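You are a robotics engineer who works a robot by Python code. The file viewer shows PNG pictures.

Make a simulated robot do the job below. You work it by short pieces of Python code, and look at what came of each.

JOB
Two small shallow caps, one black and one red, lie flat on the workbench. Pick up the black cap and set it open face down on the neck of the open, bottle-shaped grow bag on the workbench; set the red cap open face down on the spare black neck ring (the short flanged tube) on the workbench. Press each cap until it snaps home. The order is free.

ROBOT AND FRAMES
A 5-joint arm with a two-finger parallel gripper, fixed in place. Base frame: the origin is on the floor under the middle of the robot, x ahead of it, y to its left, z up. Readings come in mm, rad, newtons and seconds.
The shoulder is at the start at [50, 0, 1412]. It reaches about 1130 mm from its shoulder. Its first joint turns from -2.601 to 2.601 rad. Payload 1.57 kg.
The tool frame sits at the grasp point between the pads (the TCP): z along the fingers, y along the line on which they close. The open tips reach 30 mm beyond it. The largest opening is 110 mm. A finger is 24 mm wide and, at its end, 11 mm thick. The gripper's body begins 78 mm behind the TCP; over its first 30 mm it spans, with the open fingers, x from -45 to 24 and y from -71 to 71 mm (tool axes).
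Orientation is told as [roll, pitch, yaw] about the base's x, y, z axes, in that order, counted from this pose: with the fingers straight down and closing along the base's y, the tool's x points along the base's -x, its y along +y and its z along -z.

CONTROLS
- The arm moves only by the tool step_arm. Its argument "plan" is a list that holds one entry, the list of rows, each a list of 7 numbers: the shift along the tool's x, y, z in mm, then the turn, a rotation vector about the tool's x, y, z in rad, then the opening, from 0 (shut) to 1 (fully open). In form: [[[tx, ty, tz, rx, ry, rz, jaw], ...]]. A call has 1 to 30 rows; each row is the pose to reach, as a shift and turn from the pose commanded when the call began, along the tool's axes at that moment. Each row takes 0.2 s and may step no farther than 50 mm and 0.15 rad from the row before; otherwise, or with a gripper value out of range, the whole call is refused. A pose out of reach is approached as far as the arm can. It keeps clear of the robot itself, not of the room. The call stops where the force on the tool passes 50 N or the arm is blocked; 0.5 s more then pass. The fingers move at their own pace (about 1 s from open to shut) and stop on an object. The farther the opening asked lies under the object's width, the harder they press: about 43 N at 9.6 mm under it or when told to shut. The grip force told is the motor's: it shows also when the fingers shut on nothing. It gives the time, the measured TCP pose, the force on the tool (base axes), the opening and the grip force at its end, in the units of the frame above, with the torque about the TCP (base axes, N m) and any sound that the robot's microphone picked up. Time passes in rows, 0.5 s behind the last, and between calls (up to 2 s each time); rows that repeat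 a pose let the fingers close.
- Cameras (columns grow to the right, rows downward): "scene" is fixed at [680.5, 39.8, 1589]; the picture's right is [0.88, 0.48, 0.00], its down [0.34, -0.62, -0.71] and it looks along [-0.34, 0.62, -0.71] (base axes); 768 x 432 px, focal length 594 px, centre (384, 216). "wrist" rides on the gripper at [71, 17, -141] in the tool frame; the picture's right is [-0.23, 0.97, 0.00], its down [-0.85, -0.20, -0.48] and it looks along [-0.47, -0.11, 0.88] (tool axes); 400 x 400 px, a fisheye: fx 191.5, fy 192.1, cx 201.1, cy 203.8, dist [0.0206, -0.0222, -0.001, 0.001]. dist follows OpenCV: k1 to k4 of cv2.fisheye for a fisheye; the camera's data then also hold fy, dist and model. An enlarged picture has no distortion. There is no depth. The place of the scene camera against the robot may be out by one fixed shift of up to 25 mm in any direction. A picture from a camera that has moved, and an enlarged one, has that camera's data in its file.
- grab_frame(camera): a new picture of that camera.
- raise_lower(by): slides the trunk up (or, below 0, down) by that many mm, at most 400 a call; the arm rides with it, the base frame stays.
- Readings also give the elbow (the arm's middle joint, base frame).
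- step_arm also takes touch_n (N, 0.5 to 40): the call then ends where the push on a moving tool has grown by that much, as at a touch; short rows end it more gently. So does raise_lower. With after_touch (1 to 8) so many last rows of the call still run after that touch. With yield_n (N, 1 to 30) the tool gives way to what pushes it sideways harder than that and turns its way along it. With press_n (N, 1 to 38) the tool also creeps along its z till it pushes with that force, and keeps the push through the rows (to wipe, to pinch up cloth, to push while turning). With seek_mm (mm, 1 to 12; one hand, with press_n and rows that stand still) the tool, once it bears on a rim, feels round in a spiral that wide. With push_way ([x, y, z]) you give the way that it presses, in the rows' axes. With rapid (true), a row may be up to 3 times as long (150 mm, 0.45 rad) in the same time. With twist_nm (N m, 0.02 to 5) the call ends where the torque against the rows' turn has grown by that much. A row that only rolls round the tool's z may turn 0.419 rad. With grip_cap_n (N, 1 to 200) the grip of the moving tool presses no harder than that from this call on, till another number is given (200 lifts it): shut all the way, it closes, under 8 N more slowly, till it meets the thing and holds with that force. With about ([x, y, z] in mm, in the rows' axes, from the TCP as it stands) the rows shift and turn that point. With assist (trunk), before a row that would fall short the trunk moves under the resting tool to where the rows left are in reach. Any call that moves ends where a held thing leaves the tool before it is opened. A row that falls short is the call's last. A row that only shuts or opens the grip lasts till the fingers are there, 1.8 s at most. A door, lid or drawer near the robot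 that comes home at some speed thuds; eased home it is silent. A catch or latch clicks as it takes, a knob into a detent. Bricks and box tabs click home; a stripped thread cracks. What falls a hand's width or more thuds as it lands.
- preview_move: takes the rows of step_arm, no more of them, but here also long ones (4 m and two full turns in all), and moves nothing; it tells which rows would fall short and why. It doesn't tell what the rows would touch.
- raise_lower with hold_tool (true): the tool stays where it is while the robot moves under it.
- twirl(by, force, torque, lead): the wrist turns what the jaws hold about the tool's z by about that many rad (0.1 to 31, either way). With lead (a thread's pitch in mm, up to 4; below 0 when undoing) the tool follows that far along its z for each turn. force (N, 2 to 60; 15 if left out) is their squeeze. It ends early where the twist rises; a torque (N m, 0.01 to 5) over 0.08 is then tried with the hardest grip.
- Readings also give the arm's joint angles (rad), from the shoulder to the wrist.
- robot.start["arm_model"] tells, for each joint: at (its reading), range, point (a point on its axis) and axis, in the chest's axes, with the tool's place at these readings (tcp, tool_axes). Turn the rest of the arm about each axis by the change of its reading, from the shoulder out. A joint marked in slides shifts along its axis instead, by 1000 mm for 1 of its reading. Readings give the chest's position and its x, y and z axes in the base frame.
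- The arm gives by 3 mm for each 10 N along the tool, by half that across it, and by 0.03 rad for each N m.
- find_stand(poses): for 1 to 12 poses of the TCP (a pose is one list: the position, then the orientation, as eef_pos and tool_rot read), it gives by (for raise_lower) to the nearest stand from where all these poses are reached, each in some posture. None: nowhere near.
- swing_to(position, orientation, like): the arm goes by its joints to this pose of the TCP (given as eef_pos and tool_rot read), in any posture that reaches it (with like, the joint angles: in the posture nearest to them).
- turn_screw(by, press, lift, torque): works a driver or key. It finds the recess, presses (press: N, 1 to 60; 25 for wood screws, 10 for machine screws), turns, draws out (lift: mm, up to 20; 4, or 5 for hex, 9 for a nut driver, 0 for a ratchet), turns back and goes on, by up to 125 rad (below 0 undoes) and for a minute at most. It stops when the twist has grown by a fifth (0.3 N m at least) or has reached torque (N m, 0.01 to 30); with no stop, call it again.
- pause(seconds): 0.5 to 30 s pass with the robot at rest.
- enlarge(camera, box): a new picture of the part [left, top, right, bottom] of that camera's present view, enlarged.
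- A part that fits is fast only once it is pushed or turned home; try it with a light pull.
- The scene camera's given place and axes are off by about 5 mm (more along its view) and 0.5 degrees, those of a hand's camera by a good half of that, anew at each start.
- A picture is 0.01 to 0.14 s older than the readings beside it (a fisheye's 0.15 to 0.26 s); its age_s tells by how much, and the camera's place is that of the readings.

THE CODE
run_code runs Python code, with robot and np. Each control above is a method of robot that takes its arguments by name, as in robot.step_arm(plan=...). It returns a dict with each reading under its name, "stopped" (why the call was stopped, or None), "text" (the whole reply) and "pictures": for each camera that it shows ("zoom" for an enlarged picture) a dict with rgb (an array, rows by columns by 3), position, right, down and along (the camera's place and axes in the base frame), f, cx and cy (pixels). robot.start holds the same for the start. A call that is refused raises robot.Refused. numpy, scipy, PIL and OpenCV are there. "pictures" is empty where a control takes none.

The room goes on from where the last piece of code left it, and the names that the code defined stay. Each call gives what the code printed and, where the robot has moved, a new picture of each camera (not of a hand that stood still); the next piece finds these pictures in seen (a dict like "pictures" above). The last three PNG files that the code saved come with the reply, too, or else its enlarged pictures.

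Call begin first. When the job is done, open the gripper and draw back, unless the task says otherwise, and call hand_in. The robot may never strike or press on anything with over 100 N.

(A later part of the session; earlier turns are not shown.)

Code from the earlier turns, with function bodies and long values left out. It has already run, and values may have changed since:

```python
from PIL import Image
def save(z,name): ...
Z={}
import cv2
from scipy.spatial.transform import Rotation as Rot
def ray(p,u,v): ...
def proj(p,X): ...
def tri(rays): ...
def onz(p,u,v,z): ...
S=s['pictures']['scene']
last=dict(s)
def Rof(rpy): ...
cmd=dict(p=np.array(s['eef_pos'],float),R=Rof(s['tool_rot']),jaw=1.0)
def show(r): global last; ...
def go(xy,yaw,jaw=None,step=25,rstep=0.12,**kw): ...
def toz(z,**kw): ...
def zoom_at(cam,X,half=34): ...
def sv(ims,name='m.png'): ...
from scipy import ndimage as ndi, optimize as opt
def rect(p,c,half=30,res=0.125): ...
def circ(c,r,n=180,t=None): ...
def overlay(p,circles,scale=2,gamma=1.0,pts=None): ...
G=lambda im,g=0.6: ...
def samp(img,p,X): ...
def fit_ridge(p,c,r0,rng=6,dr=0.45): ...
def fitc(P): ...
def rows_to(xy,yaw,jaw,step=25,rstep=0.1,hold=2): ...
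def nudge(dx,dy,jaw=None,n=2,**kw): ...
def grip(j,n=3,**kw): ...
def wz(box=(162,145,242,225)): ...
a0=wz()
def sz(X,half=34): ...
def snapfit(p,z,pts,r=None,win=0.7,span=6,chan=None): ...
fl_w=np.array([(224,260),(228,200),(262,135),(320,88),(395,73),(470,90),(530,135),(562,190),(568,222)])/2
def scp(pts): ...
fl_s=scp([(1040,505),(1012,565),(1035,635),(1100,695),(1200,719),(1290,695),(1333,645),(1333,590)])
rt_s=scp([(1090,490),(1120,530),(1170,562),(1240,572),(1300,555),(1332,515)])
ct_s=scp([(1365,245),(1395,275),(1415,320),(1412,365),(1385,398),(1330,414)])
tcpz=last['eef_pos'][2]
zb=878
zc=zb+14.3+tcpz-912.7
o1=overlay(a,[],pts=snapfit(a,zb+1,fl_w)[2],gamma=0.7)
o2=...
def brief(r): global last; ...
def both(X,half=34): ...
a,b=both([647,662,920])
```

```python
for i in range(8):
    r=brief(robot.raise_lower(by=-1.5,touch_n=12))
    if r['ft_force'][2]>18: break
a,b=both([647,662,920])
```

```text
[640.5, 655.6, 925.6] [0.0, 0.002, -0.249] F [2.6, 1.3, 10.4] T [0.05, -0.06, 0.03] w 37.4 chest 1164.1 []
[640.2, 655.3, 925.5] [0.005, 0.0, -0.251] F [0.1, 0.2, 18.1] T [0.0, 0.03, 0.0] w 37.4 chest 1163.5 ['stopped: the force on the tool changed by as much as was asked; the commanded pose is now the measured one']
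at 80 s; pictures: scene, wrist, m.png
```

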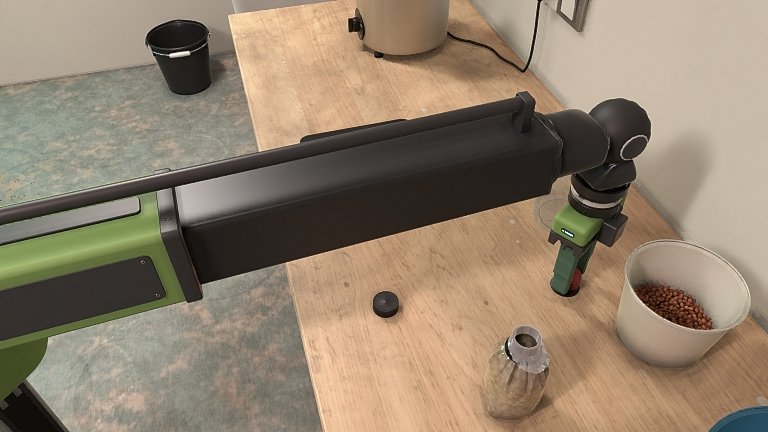

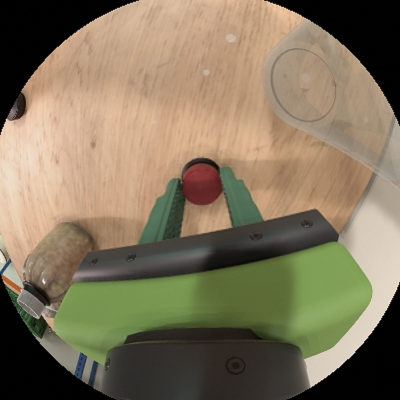

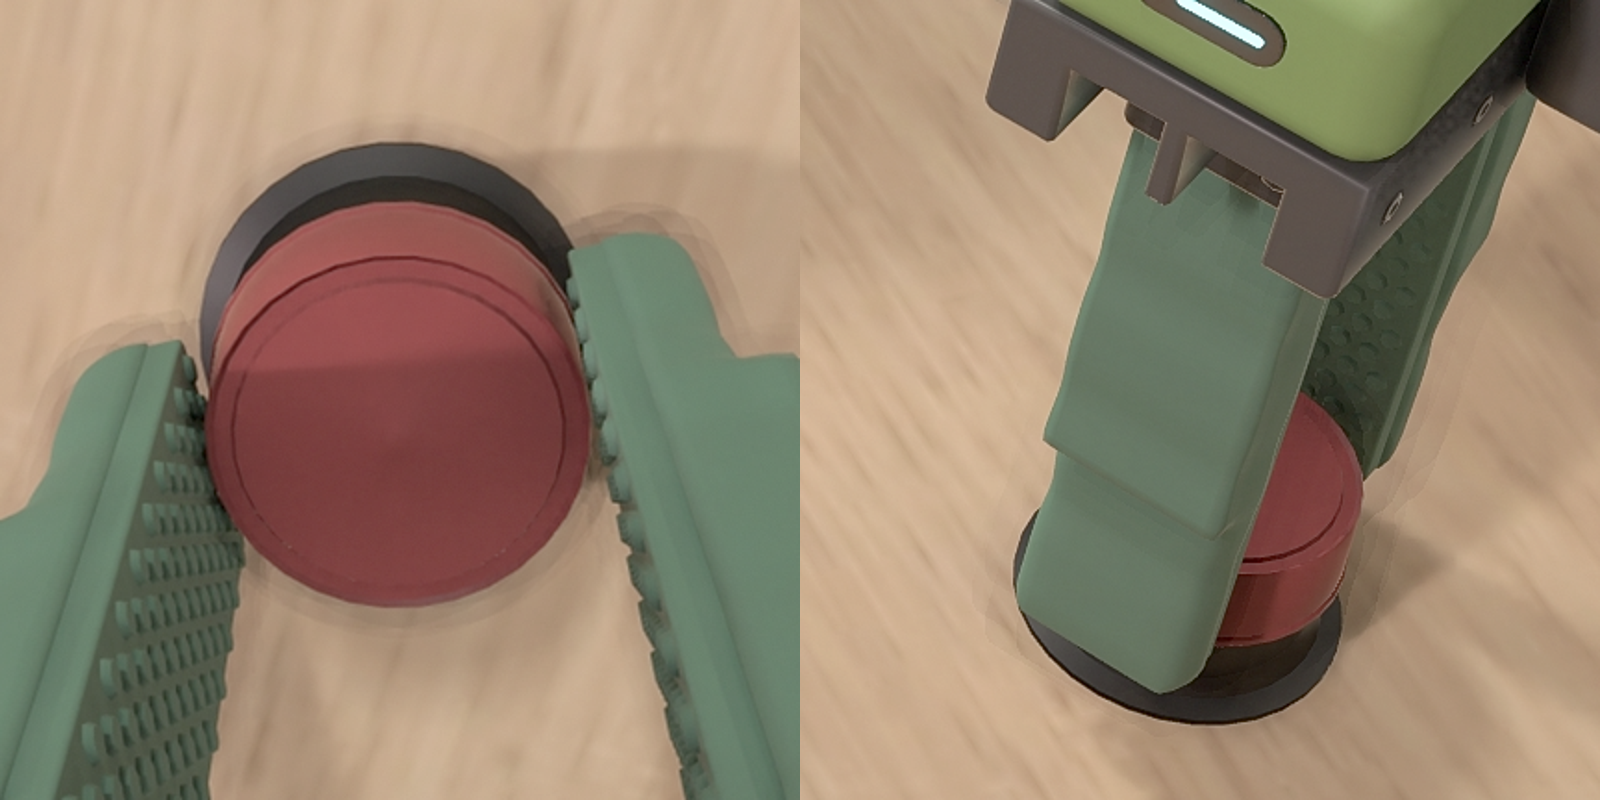

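```python
r=brief(robot.raise_lower(by=4))
r=brief(robot.raise_lower(by=5))
a,b=both([647,662,920])
```

```text
[641.1, 655.9, 929.0] [0.005, 0.0, -0.251] F [0.0, 0.8, 0.7] T [0.01, -0.01, 0.01] w 37.4 chest 1165.2 []
[642.0, 655.6, 933.1] [0.005, 0.0, -0.251] F [0.2, 0.4, 0.0] T [0.04, 0.0, 0.0] w 37.4 chest 1172.5 []
at 82 s; pictures: scene, wrist, m.png
```

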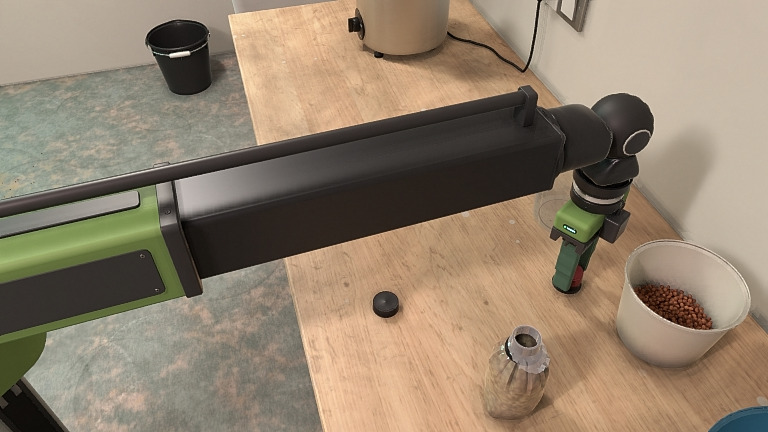

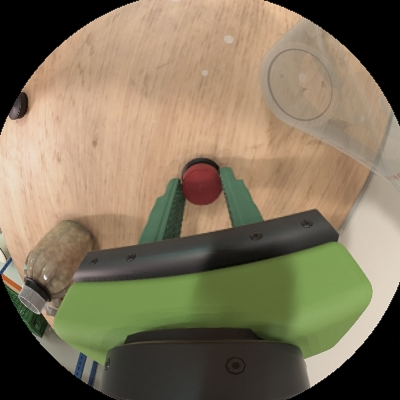

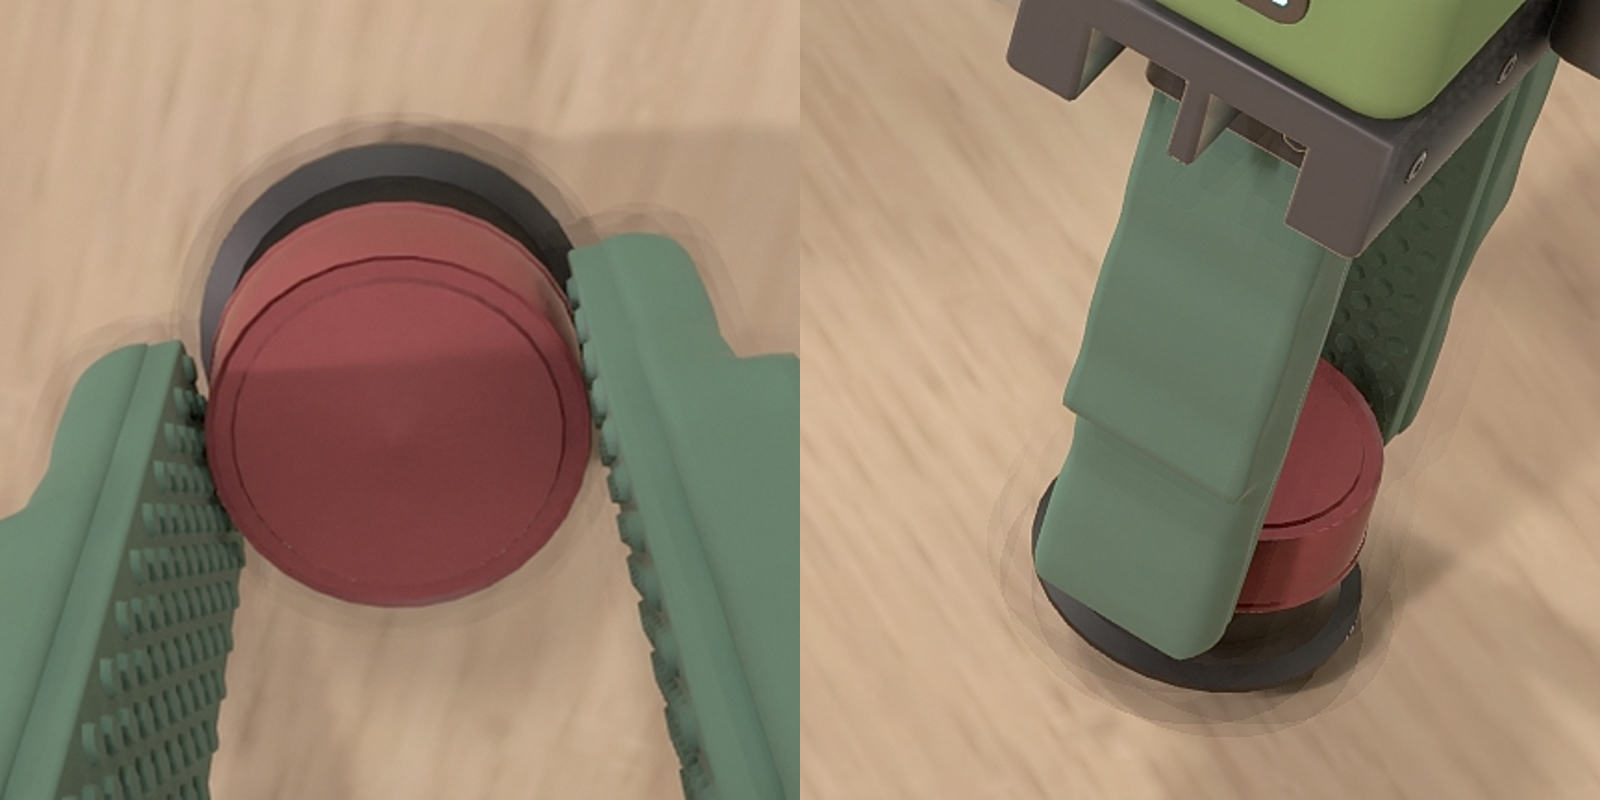

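```python
r=brief(robot.raise_lower(by=-4,touch_n=3))
for i in range(6):
    if r['stopped'] or r['ft_force'][2]>2: break
    r=brief(robot.raise_lower(by=-1.2,touch_n=3))
r=grip(0.5,n=4)
r=toz(1100)
a=zoom_at('wrist',[640,656,900]);b=sz([651,665,895])
sv([a,b])
```

```text
[641.0, 656.4, 930.4] [0.005, 0.0, -0.251] F [-0.1, -0.4, -0.2] T [0.03, 0.03, -0.01] w 37.4 chest 1168.4 []
[641.5, 657.0, 928.5] [0.005, 0.0, -0.251] F [-0.4, 0.4, -0.3] T [-0.01, 0.01, 0.03] w 37.4 chest 1167.2 []
[641.4, 656.7, 927.7] [0.005, 0.0, -0.251] F [-0.4, 0.4, -0.5] T [0.0, 0.01, 0.0] w 37.4 chest 1165.1 []
[641.9, 655.9, 925.6] [0.005, 0.0, -0.251] F [1.1, 0.4, 4.4] T [-0.04, 0.0, -0.01] w 37.4 chest 1163.6 ['stopped: the force on the tool changed by as much as was asked; the commanded pose is now the measured one']
{'clock': 86.0, 'eef_pos': [641.8, 656.0, 925.4], 'tool_rot': [0.005, 0.0, -0.251], 'ft_force': [-0.2, 1.0, 0.7], 'wrist_torque': [0.03, 0.0, -0.03], 'width': 55.1, 'gripper_force': 0.0, 'joint angles': [-0.838, 0.0, 0.0, 0.363, 0.002, -1.567, 1.087], 'stopped': None}
  > mean force: [0.18, 0.11, 0.62]
  > joints allow a turn about the tool's z of: [1.92, -4.014]
{'clock': 88.5, 'eef_pos': [641.6, 655.3, 1101.1], 'tool_rot': [0.005, 0.0, -0.251], 'ft_force': [0.5, -0.7, 0.7], 'wrist_torque': [0.02, -0.01, 0.01], 'width': 55.1, 'gripper_force': 0.1, 'joint angles': [-0.836, 0.0, 0.0, 0.363, 0.002, -1.567, 1.086], 'stopped': None}
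at 88 s; pictures: scene, wrist, m.png
```

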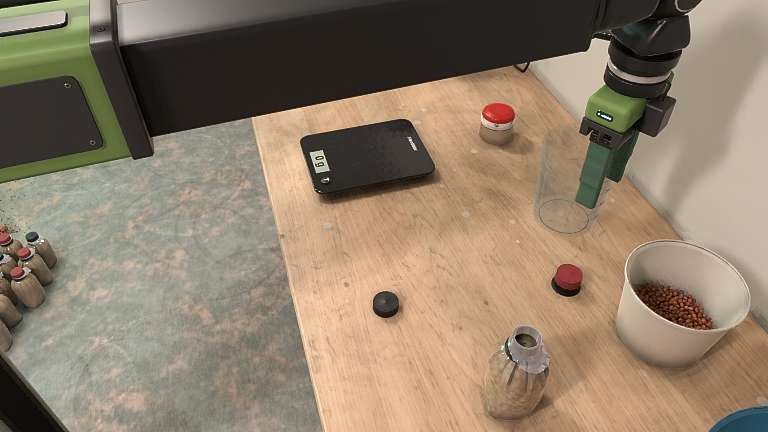

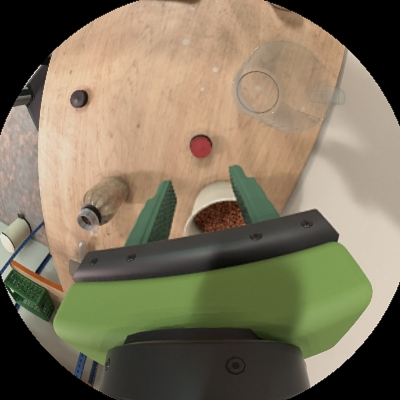

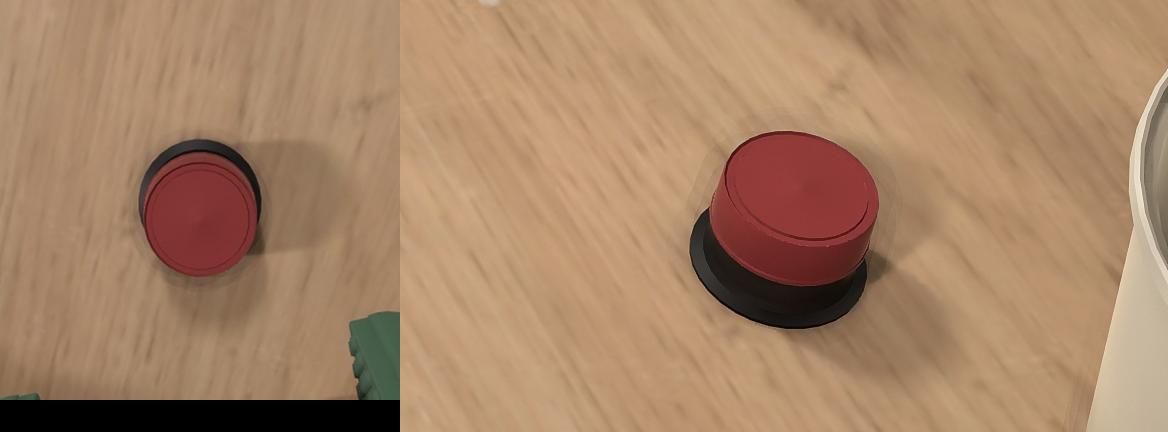

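```python
r=go((423.4,495.3),0.65,jaw=0.55)
r=toz(990)
r=toz(935,touch_n=4)
a=wz()
print(fit_ridge(a,[423.4,495.3,892.3],16.1,rng=4))
sv([a])
```

```text
{'clock': 91.3, 'eef_pos': [422.3, 496.9, 1100.5], 'tool_rot': [0.007, -0.006, 0.652], 'ft_force': [0.2, 0.3, 1.1], 'wrist_torque': [0.02, 0.01, 0.01], 'width': 60.2, 'gripper_force': 0.1, 'joint angles': [-0.925, 0.0, 0.0, 0.099, 0.005, -1.562, 0.272], 'stopped': None}
  > mean force: [-0.18, 0.02, -0.04]
  > joints allow a turn about the tool's z of: [2.618, -3.142]
{'clock': 92.9, 'eef_pos': [422.9, 498.3, 991.0], 'tool_rot': [0.008, -0.006, 0.652], 'ft_force': [0.8, -0.4, -0.4], 'wrist_torque': [0.01, -0.01, -0.03], 'width': 60.2, 'gripper_force': 0.0, 'joint angles': [-0.925, 0.0, 0.0, 0.099, 0.005, -1.564, 0.274], 'stopped': None}
{'clock': 97.0, 'eef_pos': [422.7, 496.8, 934.9], 'tool_rot': [0.008, -0.006, 0.652], 'ft_force': [0.4, -0.7, 0.2], 'wrist_torque': [0.02, 0.0, 0.03], 'width': 60.2, 'gripper_force': 0.0, 'joint angles': [-0.925, 0.0, 0.0, 0.099, 0.005, -1.564, 0.274], 'stopped': None}
(array([423.77309652, 496.49403213,  15.92042688]), np.float64(-0.056843090980229764))
at 97 s; pictures: scene, wrist, m.png
```

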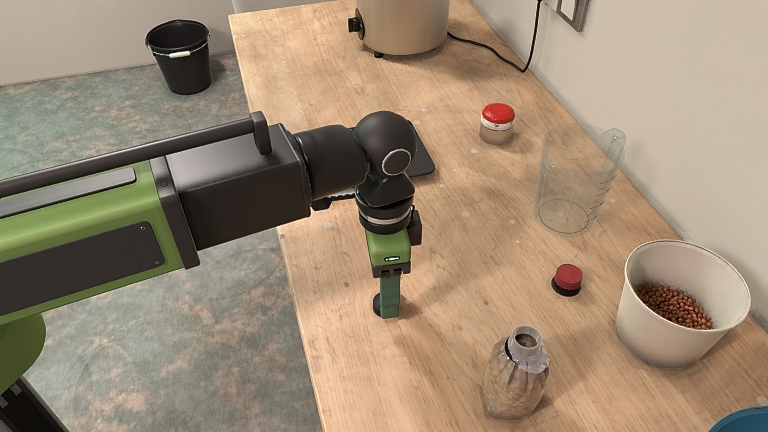

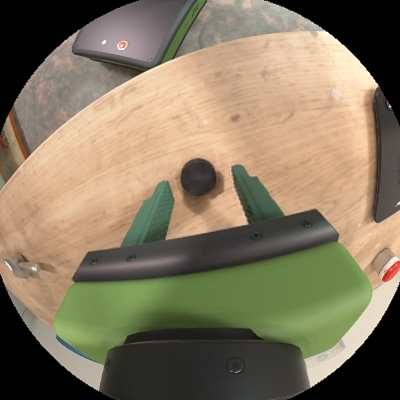

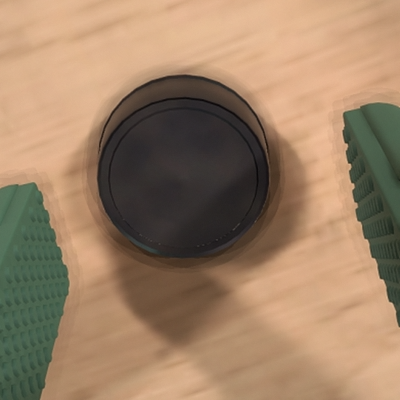

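```python
def intool(p,X): return Rof(p['rot']).T@(np.array(X)-p['tcp'])
q,_=fit_ridge(a0,[547.8,375.7,892.3],16.1,rng=4); ref=intool(a0,[q[0],q[1],892.3]);print('red held',q,ref)
q,_=fit_ridge(a,[423.4,495.3,891.5],16.1,rng=4); cur=intool(a,[q[0],q[1],891.5]);print('black',q,cur)
def level(dx=0,dy=0):
    Rc=Rof(last['tool_rot']);Rt=Rof([0,0,last['tool_rot'][2]])
    rv=Rot.from_matrix(Rc.T@Rt).as_rotvec()
    row=[float(dx),float(dy),0,*map(float,rv),cmd['jaw']]
    return brief(robot.step_arm(plan=[[row]*4]))
r=level(0,cur[1]-ref[1])
a=wz()
q,_=fit_ridge(a,[423.4,495.3,891.5],16.1,rng=4); cur=intool(a,[q[0],q[1],891.5]);print('black',q,cur)
sv([a])
```

```text
red held [544.93136425 374.36966662  16.02734499] [ 2.98242625  0.8488222  21.20904271]
black [424.06878731 496.61864428  15.99027715] [-0.71755189 -1.32190951 43.39590007]
[424.1, 495.5, 935.1] [0.001, 0.004, 0.651] F [0.4, -1.1, -0.4] T [0.01, -0.01, -0.01] w 60.2 chest 1173.0 ['mean force: [-0.43, 0.16, 0.1]']
black [423.48904233 495.25953506  16.00487279] [ 0.4573164   0.13534259 43.60233522]
at 98 s; pictures: scene, wrist, m.png
```

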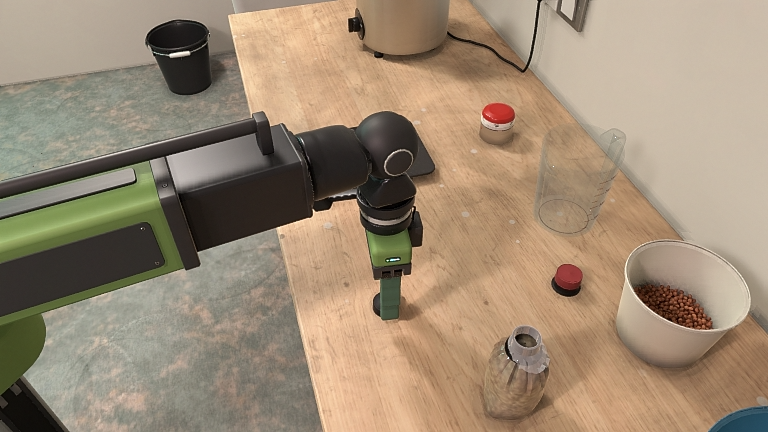

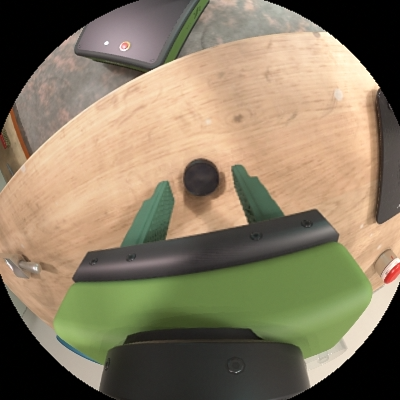

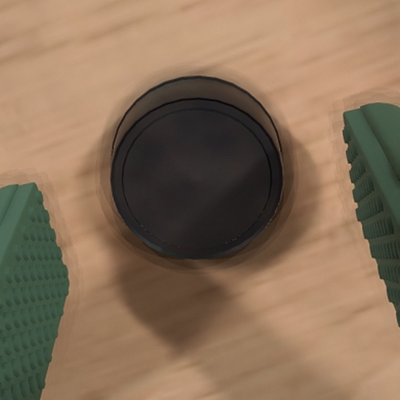

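```python
r=brief(robot.raise_lower(by=-20.3,touch_n=3))
r=grip(0.39)
r=grip(0.0,n=5,grip_cap_n=15)
r=grip(0.0,n=4,grip_cap_n=35)
b0=wz(); zgrip=last['eef_pos'][2]
r=toz(1090)
b1=wz()
sv([G(b0['rgb']),G(b1['rgb'])])
```

```text
[424.2, 495.8, 913.6] [0.001, 0.004, 0.651] F [-0.3, -0.7, -0.3] T [0.01, -0.04, -0.01] w 60.2 chest 1152.1 []
{'clock': 101.6, 'eef_pos': [425.7, 497.6, 914.3], 'tool_rot': [-0.001, 0.004, 0.651], 'ft_force': [-0.6, -0.2, 0.1], 'wrist_torque': [-0.02, -0.01, -0.02], 'width': 43.0, 'gripper_force': 0.1, 'joint angles': [-0.923, 0.0, 0.0, 0.103, 0.0, -1.574, 0.272], 'stopped': None}
  > mean force: [0.01, 0.06, -0.2]
  > joints allow a turn about the tool's z of: [2.618, -3.142]
{'clock': 103.4, 'eef_pos': [425.4, 497.6, 914.3], 'tool_rot': [-0.001, 0.004, 0.651], 'ft_force': [0.3, -0.7, -0.2], 'wrist_torque': [-0.02, 0.03, -0.05], 'width': 37.2, 'gripper_force': 12.0, 'joint angles': [-0.923, 0.0, 0.0, 0.103, 0.0, -1.574, 0.272], 'stopped': None}
  > mean force: [0.01, 0.13, 0.47]
  > joints allow a turn about the tool's z of: [2.618, -3.142]
{'clock': 104.3, 'eef_pos': [425.2, 497.7, 914.3], 'tool_rot': [-0.001, 0.004, 0.651], 'ft_force': [-0.8, 0.0, 0.3], 'wrist_torque': [0.03, 0.04, 0.02], 'width': 36.8, 'gripper_force': 32.6, 'joint angles': [-0.925, 0.0, 0.0, 0.103, 0.0, -1.574, 0.272], 'stopped': None}
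  > mean force: [0.1, 0.15, 0.47]
  > joints allow a turn about the tool's z of: [2.618, -3.142]
{'clock': 106.7, 'eef_pos': [424.0, 495.6, 1091.9], 'tool_rot': [-0.001, 0.004, 0.651], 'ft_force': [1.1, 0.1, -0.7], 'wrist_torque': [-0.01, 0.0, 0.0], 'width': 36.8, 'gripper_force': 32.5, 'joint angles': [-0.925, 0.0, 0.0, 0.103, 0.0, -1.574, 0.274], 'stopped': None}
at 107 s; pictures: scene, wrist, m.png
```

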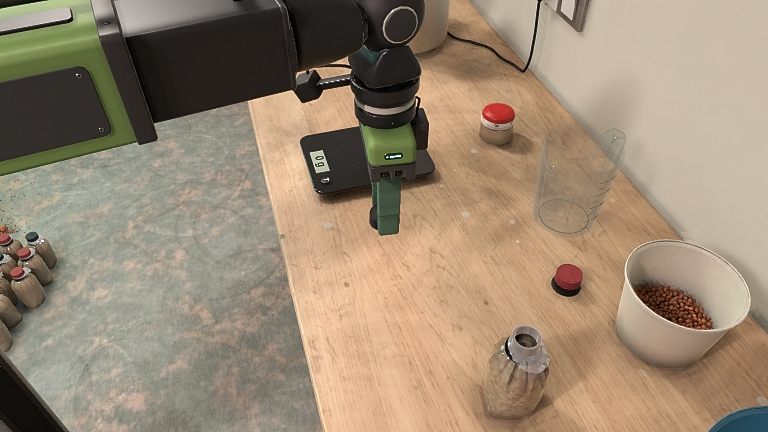

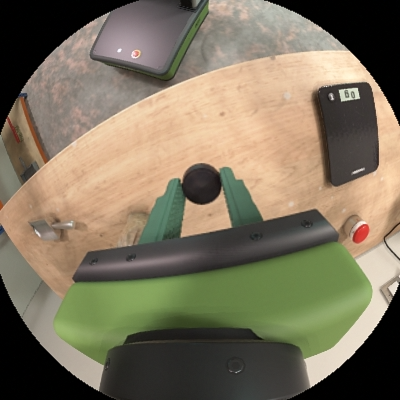

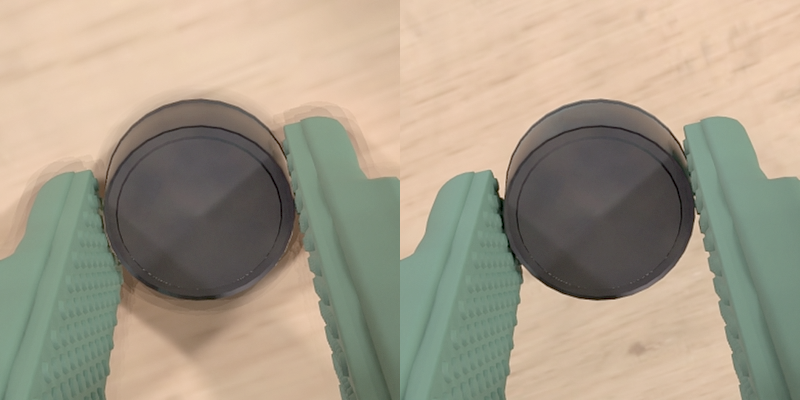

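```python
r=go((633,447.5),0.65)
r=brief(robot.raise_lower(by=1068-last['eef_pos'][2],touch_n=3))
a,b=both([640,452,1020],half=40)
```

```text
{'clock': 109.2, 'eef_pos': [632.8, 446.5, 1091.2], 'tool_rot': [-0.001, 0.004, 0.651], 'ft_force': [-0.4, -0.1, -0.3], 'wrist_torque': [0.02, -0.04, 0.01], 'width': 36.8, 'gripper_force': 32.3, 'joint angles': [-0.654, 0.0, 0.0, 0.216, -0.002, -1.574, 0.003], 'stopped': None}
  > mean force: [0.41, -0.18, -0.44]
  > joints allow a turn about the tool's z of: [2.967, -2.967]
[634.0, 447.1, 1067.4] [-0.001, 0.004, 0.651] F [-1.2, 0.0, 0.4] T [0.03, -0.03, -0.03] w 36.8 chest 1303.9 []
at 111 s; pictures: scene, wrist, m.png
```

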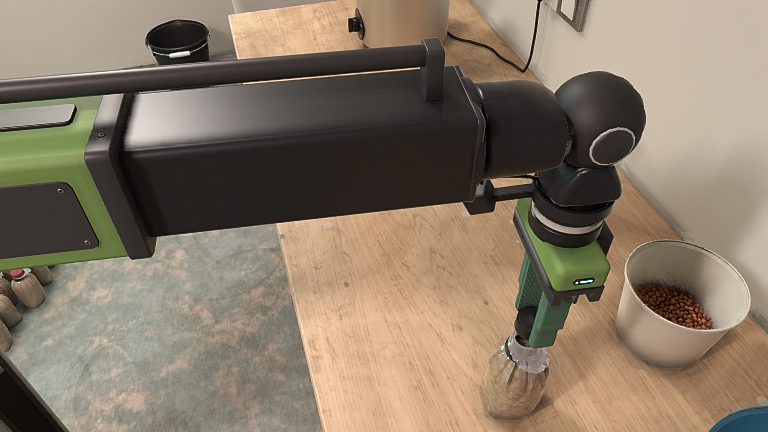

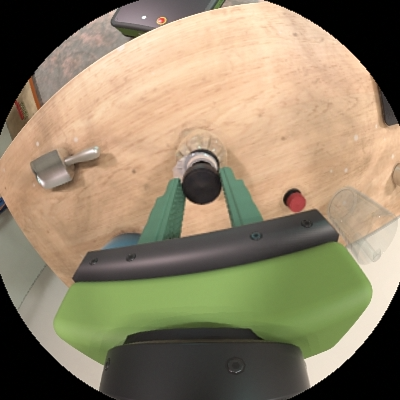

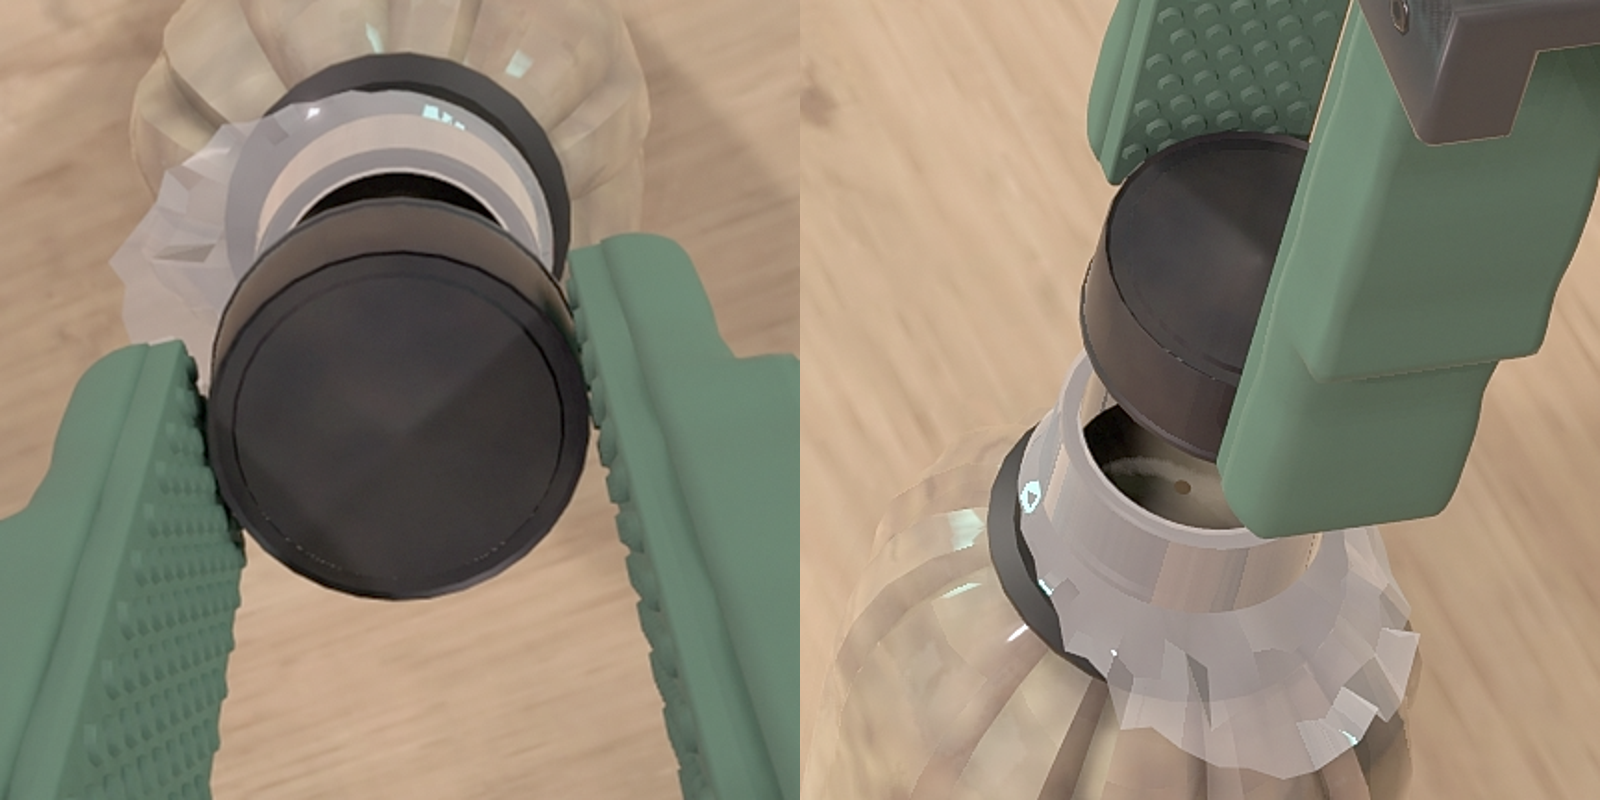

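```python
ni_w=np.array([(303,214),(330,190),(365,175),(400,172),(440,178),(475,197),(497,217)])/2
fl_w=np.array([(290,95),(330,68),(390,53),(450,60),(510,95),(550,150),(569,205)])/2
ni_s=scp([(1083,425),(1090,455),(1120,495),(1165,522),(1215,530)])
ct_s=scp([(1290,137),(1240,131),(1180,142),(1135,170),(1108,220),(1112,280),(1150,335),(1210,378)])
zn=1007;zc=892.3+last['eef_pos'][2]-zgrip
zr=Z['neck']
ni0=[(1085-768,590-432),(1105-768,555-432),(1145-768,539-432),(1195-768,552-432),(1230-768,595-432),(1220-768,645-432),(1170-768,664-432),(1115-768,648-432)]
print('scene first view neck inner',snapfit(zr,zn,ni0,win=0.5)[:2])
print('scene now neck inner',snapfit(b,zn,ni_s,r=14.1,win=0.5)[:2])
print('wrist neck inner',snapfit(a,zn,ni_w,r=14.0,win=0.5,span=4)[:2],'flange',snapfit(a,zn-24.5,fl_w,r=21.5)[:2],snapfit(a,zn-24.5,fl_w)[:2])
for dz in (-2,0,2):
    print(dz,'cap W',np.round(fit_ridge(a,[631.5,446.5,zc+dz],16.05,rng=4)[0],2),'cap S',snapfit(b,zc+dz,ct_s,r=18.4,win=0.5)[:2])
o1=overlay(a,[],pts=np.vstack([snapfit(a,zn,ni_w,r=14.0,win=0.5,span=4)[2],snapfit(a,zn-24.5,fl_w,r=21.5)[2]]),gamma=0.7)
o2=overlay(b,[],pts=np.vstack([snapfit(b,zn,ni_s,r=14.1,win=0.5)[2],snapfit(b,zc,ct_s,r=18.4,win=0.5)[2]]),gamma=0.7)[:,336:1200]
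sv([o1,o2])
```

```text
scene first view neck inner (array([640.33, 456.97,  14.24]), 0.15)
scene now neck inner (array([640.25, 456.87,  14.1 ]), 0.16)
wrist neck inner (array([629.28, 446.52,  14.  ]), 0.05) flange (array([629.05, 446.46,  21.5 ]), 0.08) (array([629.19, 446.47,  21.61]), 0.13)
-2 cap W [630.87 447.14  16.1 ] cap S (array([641.86, 456.78,  18.4 ]), 0.18)
0 cap W [630.07 446.78  15.91] cap S (array([642.09, 455.27,  18.4 ]), 0.17)
2 cap W [629.28 446.42  15.71] cap S (array([642.31, 453.76,  18.4 ]), 0.16)
at 111 s; pictures: m.png
```

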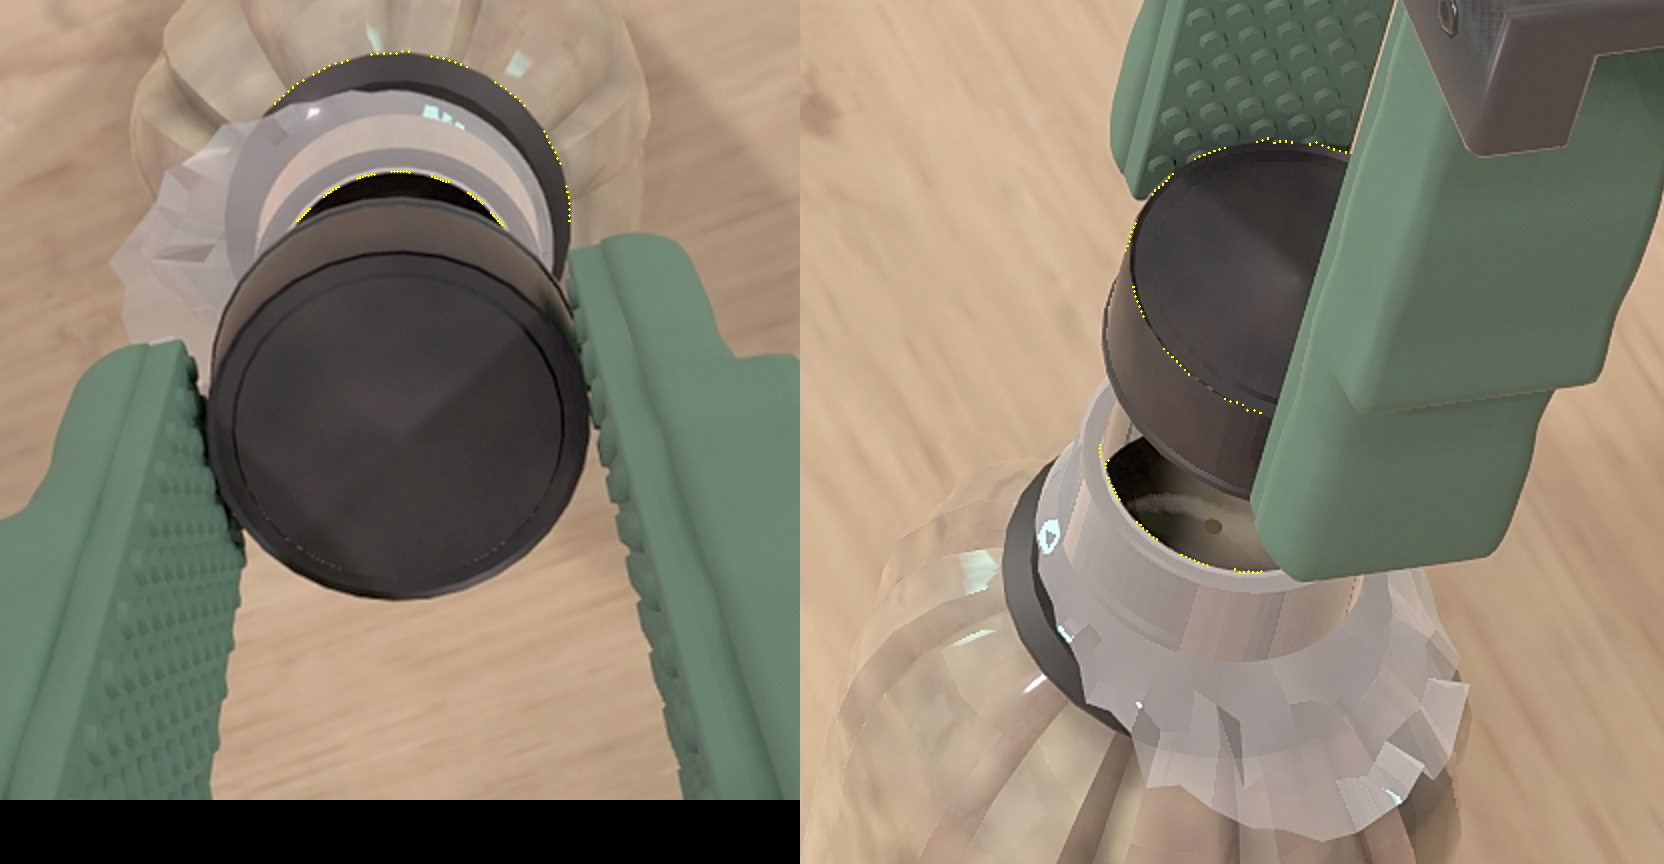

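```python
r=nudge(-1.6,-0.5)
r=brief(robot.raise_lower(by=-13,touch_n=3))
a,b=both([640,452,1020],half=40)
def arcpts(p,c,r,a0,a1,n=8): return proj(p,circ(c,r,t=np.radians(np.linspace(a0,a1,n))))
def measure(a,b,zc):
    cw=fit_ridge(a,[630,446.5,zc],16.05,rng=4)[0]
    fw=snapfit(a,zn-24.5,arcpts(a,[629.1,446.5,zn-24.5],21.5,140,255),r=21.5,win=1.5)
    cs=snapfit(b,zc,arcpts(b,[640.3,456.9,zc],18.4,100,250),r=18.4,win=1.5)
    print('W cap',np.round(cw,2),'flange',fw[:2],'| S cap',cs[:2],'neck (640.3,456.9)')
    return fw,cs
zc2=zc-2.3-13
fw,cs=measure(a,b,zc2)
sv([overlay(a,[],pts=fw[2],gamma=0.7),overlay(b,[],pts=cs[2],gamma=0.7)[:,336:1200]])
```

```text
{'clock': 112.0, 'eef_pos': [631.7, 445.7, 1065.7], 'tool_rot': [-0.001, 0.004, 0.651], 'ft_force': [0.1, 0.2, 0.0], 'wrist_torque': [0.01, 0.04, -0.01], 'width': 36.8, 'gripper_force': 32.6, 'joint angles': [-0.654, 0.0, 0.0, 0.215, -0.002, -1.574, 0.003], 'stopped': None}
  > mean force: [-0.32, -0.21, 0.09]
  > joints allow a turn about the tool's z of: [2.967, -2.967]
[632.1, 445.6, 1052.8] [-0.001, 0.004, 0.651] F [0.2, 0.7, 0.0] T [0.0, -0.07, -0.02] w 36.8 chest 1291.5 []
W cap [630.54 448.28  16.2 ] flange (array([630.07, 447.98,  21.5 ]), 0.22) | S cap (array([640.65, 455.96,  18.4 ]), 0.39) neck (640.3,456.9)
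at 113 s; pictures: scene, wrist, m.png
```

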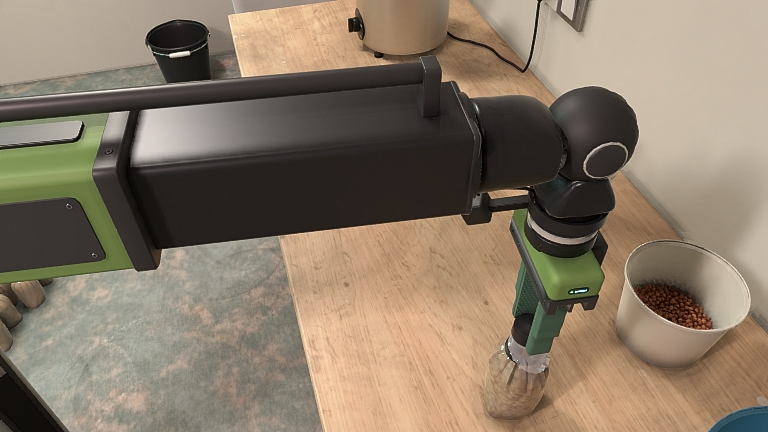

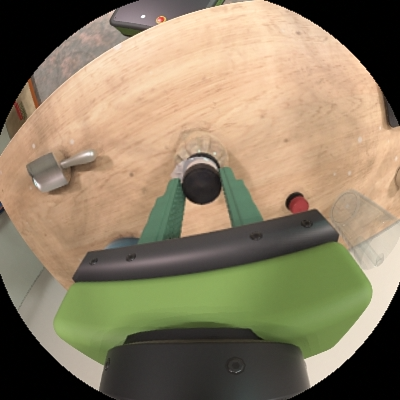

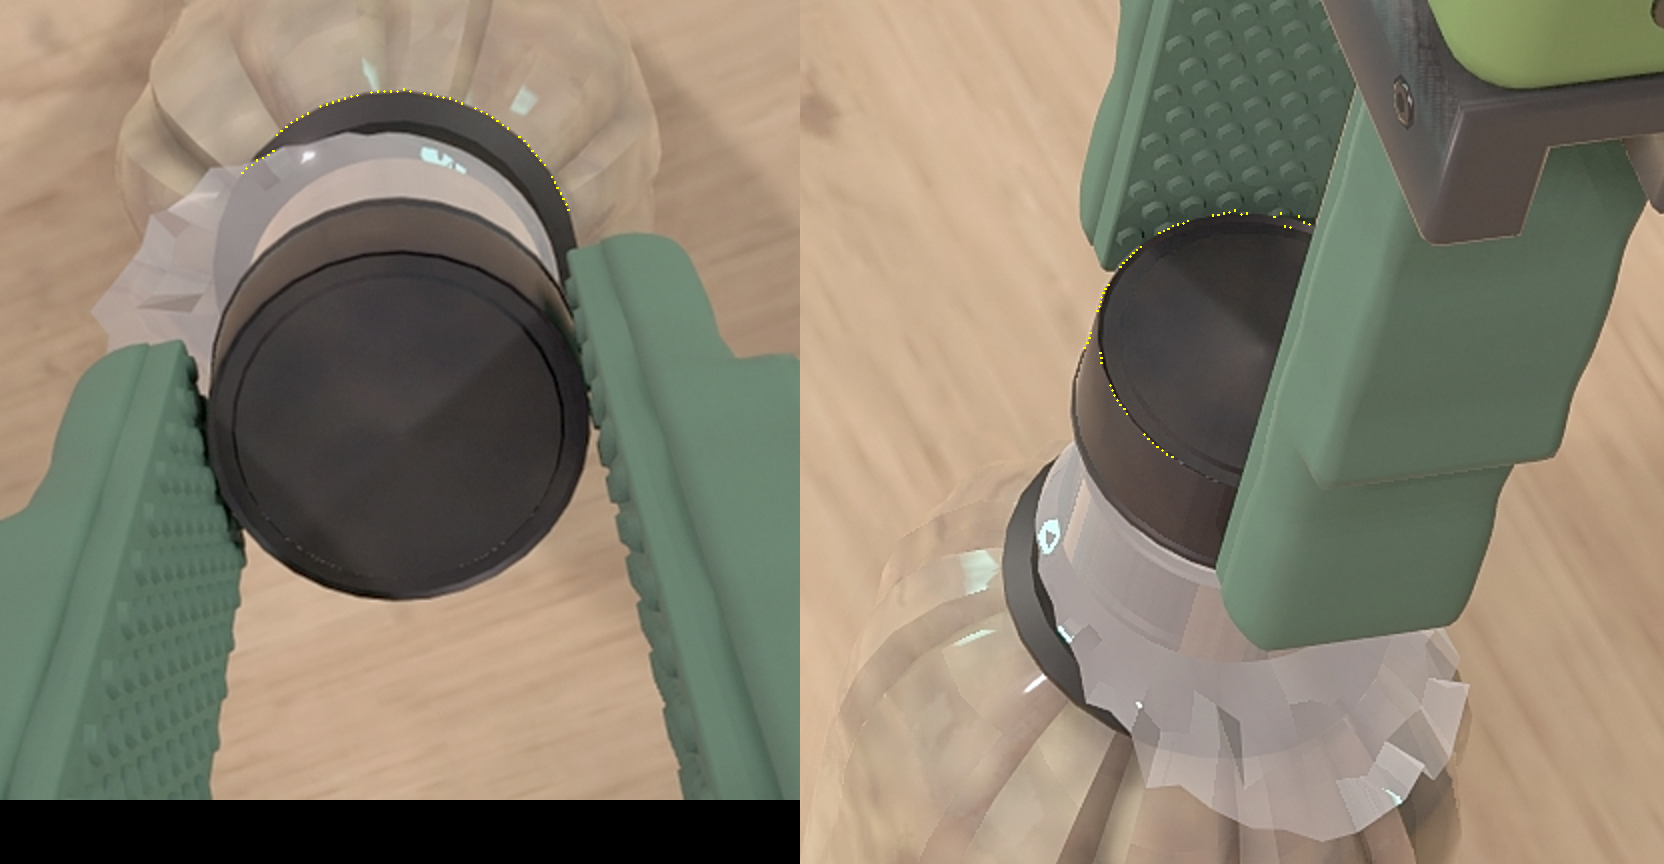

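```python
r=brief(robot.raise_lower(by=-5,touch_n=3))
for i in range(12):
    if r['stopped'] or r['ft_force'][2]>3 or 'snap' in r['text']: break
    r=brief(robot.raise_lower(by=-2,touch_n=4))
a,b=both([640,452,1010],half=40)
```

```text
[631.2, 447.0, 1048.4] [-0.001, 0.004, 0.651] F [0.2, 0.9, 0.2] T [-0.03, 0.02, -0.01] w 36.8 chest 1286.0 []
[631.6, 447.1, 1048.4] [-0.001, 0.004, 0.651] F [0.4, -0.9, -0.7] T [-0.02, 0.03, 0.03] w 36.8 chest 1285.6 ['stopped: the force on the tool changed by as much as was asked; the commanded pose is now the measured one']
at 116 s; pictures: scene, wrist, m.png
```

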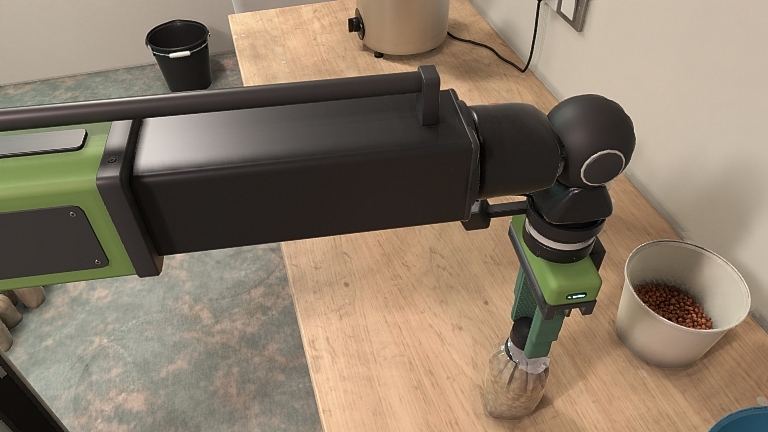

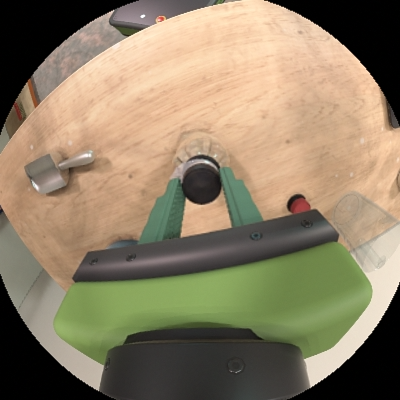

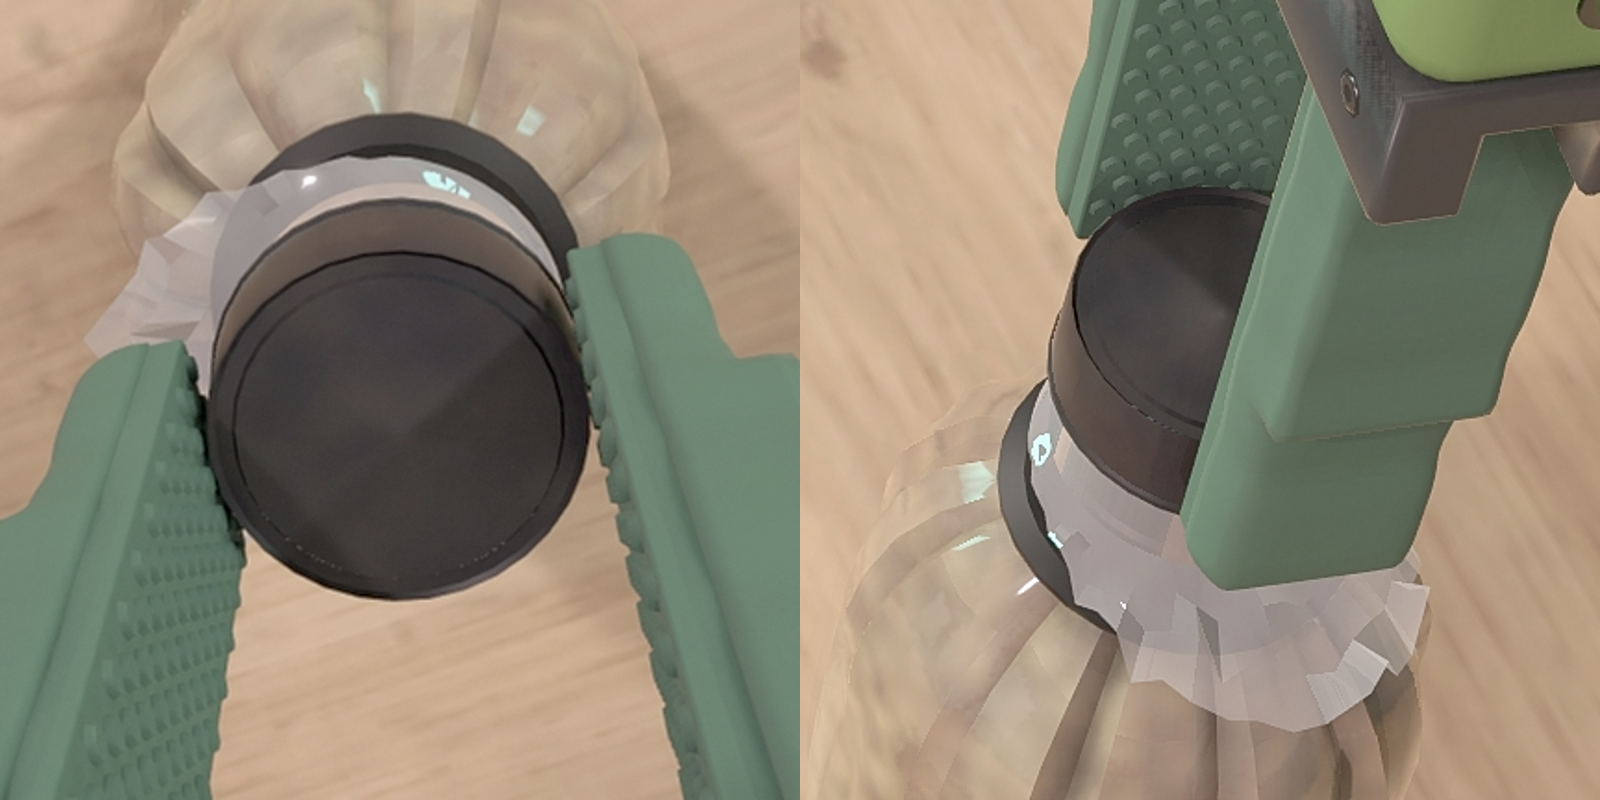

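```python
# compare bag features before/after in the scene camera
zr=Z['neck']
r0=rect(zr,[640.3,456.9,990],half=40,res=0.125); r1=rect(b,[640.3,456.9,990],half=40,res=0.125)
g0=cv2.cvtColor(r0,cv2.COLOR_RGB2GRAY).astype('f');g1=cv2.cvtColor(r1,cv2.COLOR_RGB2GRAY).astype('f')
for (y0,y1,x0,x1) in [(250,420,100,200),(420,520,200,520)]:
    m=cv2.matchTemplate(g1[y0-30:y1+30,x0-30:x1+30],g0[y0:y1,x0:x1],cv2.TM_CCOEFF_NORMED)
    iy,ix=np.unravel_index(m.argmax(),m.shape);print('shift mm',(ix-30)*.125,-(iy-30)*.125,m.max())
for dz in (-1.5,0,1.5):
    print(dz);fw,cs=measure(a,b,zc2-5.5+dz)
sv([r0,r1])
```

```text
shift mm 0.125 -0.125 0.7054569
shift mm 0.125 -0.125 0.9248935
-1.5
W cap [631.52 447.22  16.22] flange (array([630.42, 448.21,  21.5 ]), 0.85) | S cap (array([640.31, 455.38,  18.4 ]), 0.39) neck (640.3,456.9)
0
W cap [630.93 446.94  16.07] flange (array([630.42, 448.21,  21.5 ]), 0.85) | S cap (array([639.45, 455.3 ,  18.4 ]), 0.85) neck (640.3,456.9)
1.5
W cap [630.33 446.67  15.92] flange (array([630.42, 448.21,  21.5 ]), 0.85) | S cap (array([639.67, 455.71,  18.4 ]), 0.95) neck (640.3,456.9)
at 116 s; pictures: m.png
```

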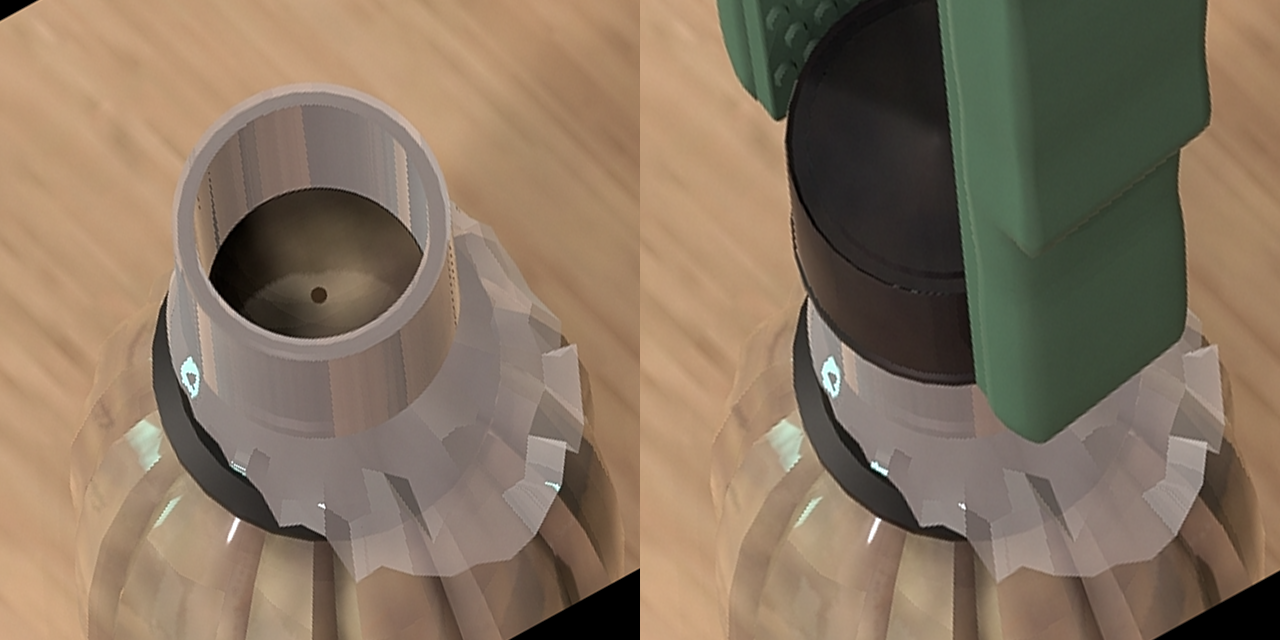

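```python
fl_w=np.array([(275,163),(320,130),(380,114),(440,118),(500,143),(545,183),(572,228)])/2
ct_s=scp([(1255,190),(1200,187),(1140,198),(1098,228),(1074,280),(1080,335),(1120,388),(1175,422)])
cb_s=scp([(1049,350),(1056,405),(1080,450),(1120,487),(1165,509)])
fw=snapfit(a,zn-24.5,fl_w,r=21.55,win=0.5,span=4);print('flange W',fw[:2])
for zt in (1019,1020.5,1022,1023.5,1025):
    cs=snapfit(b,zt,ct_s,r=18.4,win=0.4,span=4);cb=snapfit(b,zt-14,cb_s,r=19.1,win=0.4,span=4)
    cw=fit_ridge(a,[631,447,zt],16.1,rng=3)[0]
    print(zt,'W off',np.round(cw[:2]-fw[0][:2],2),round(cw[2],2),'S top off',np.round(cs[0][:2]-[640.4,456.8],2),cs[1],'S bottom off',np.round(cb[0][:2]-[640.4,456.8],2),cb[1])
sv([overlay(a,[],pts=fw[2],gamma=0.7),overlay(b,[],pts=np.vstack([cs[2],cb[2]]),gamma=0.7)[:,336:1200]])
```

```text
flange W (array([631.62, 447.45,  21.55]), 0.09)
1019 W off [1.53 0.51] 16.62 S top off [-0.52  1.66] 0.2 S bottom off [-0.22  0.75] 0.08
1020.5 W off [0.93 0.23] 16.47 S top off [-0.34  0.56] 0.19 S bottom off [-0.11 -0.26] 0.07
1022 W off [ 0.34 -0.04] 16.32 S top off [-0.18 -0.54] 0.17 S bottom off [ 0.04 -1.29] 0.07
1023.5 W off [-0.26 -0.31] 16.18 S top off [-0.02 -1.65] 0.17 S bottom off [ 0.17 -2.33] 0.07
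1025 W off [-0.85 -0.58] 16.03 S top off [ 0.15 -2.75] 0.17 S bottom off [ 0.31 -3.36] 0.06
at 116 s; pictures: m.png
```

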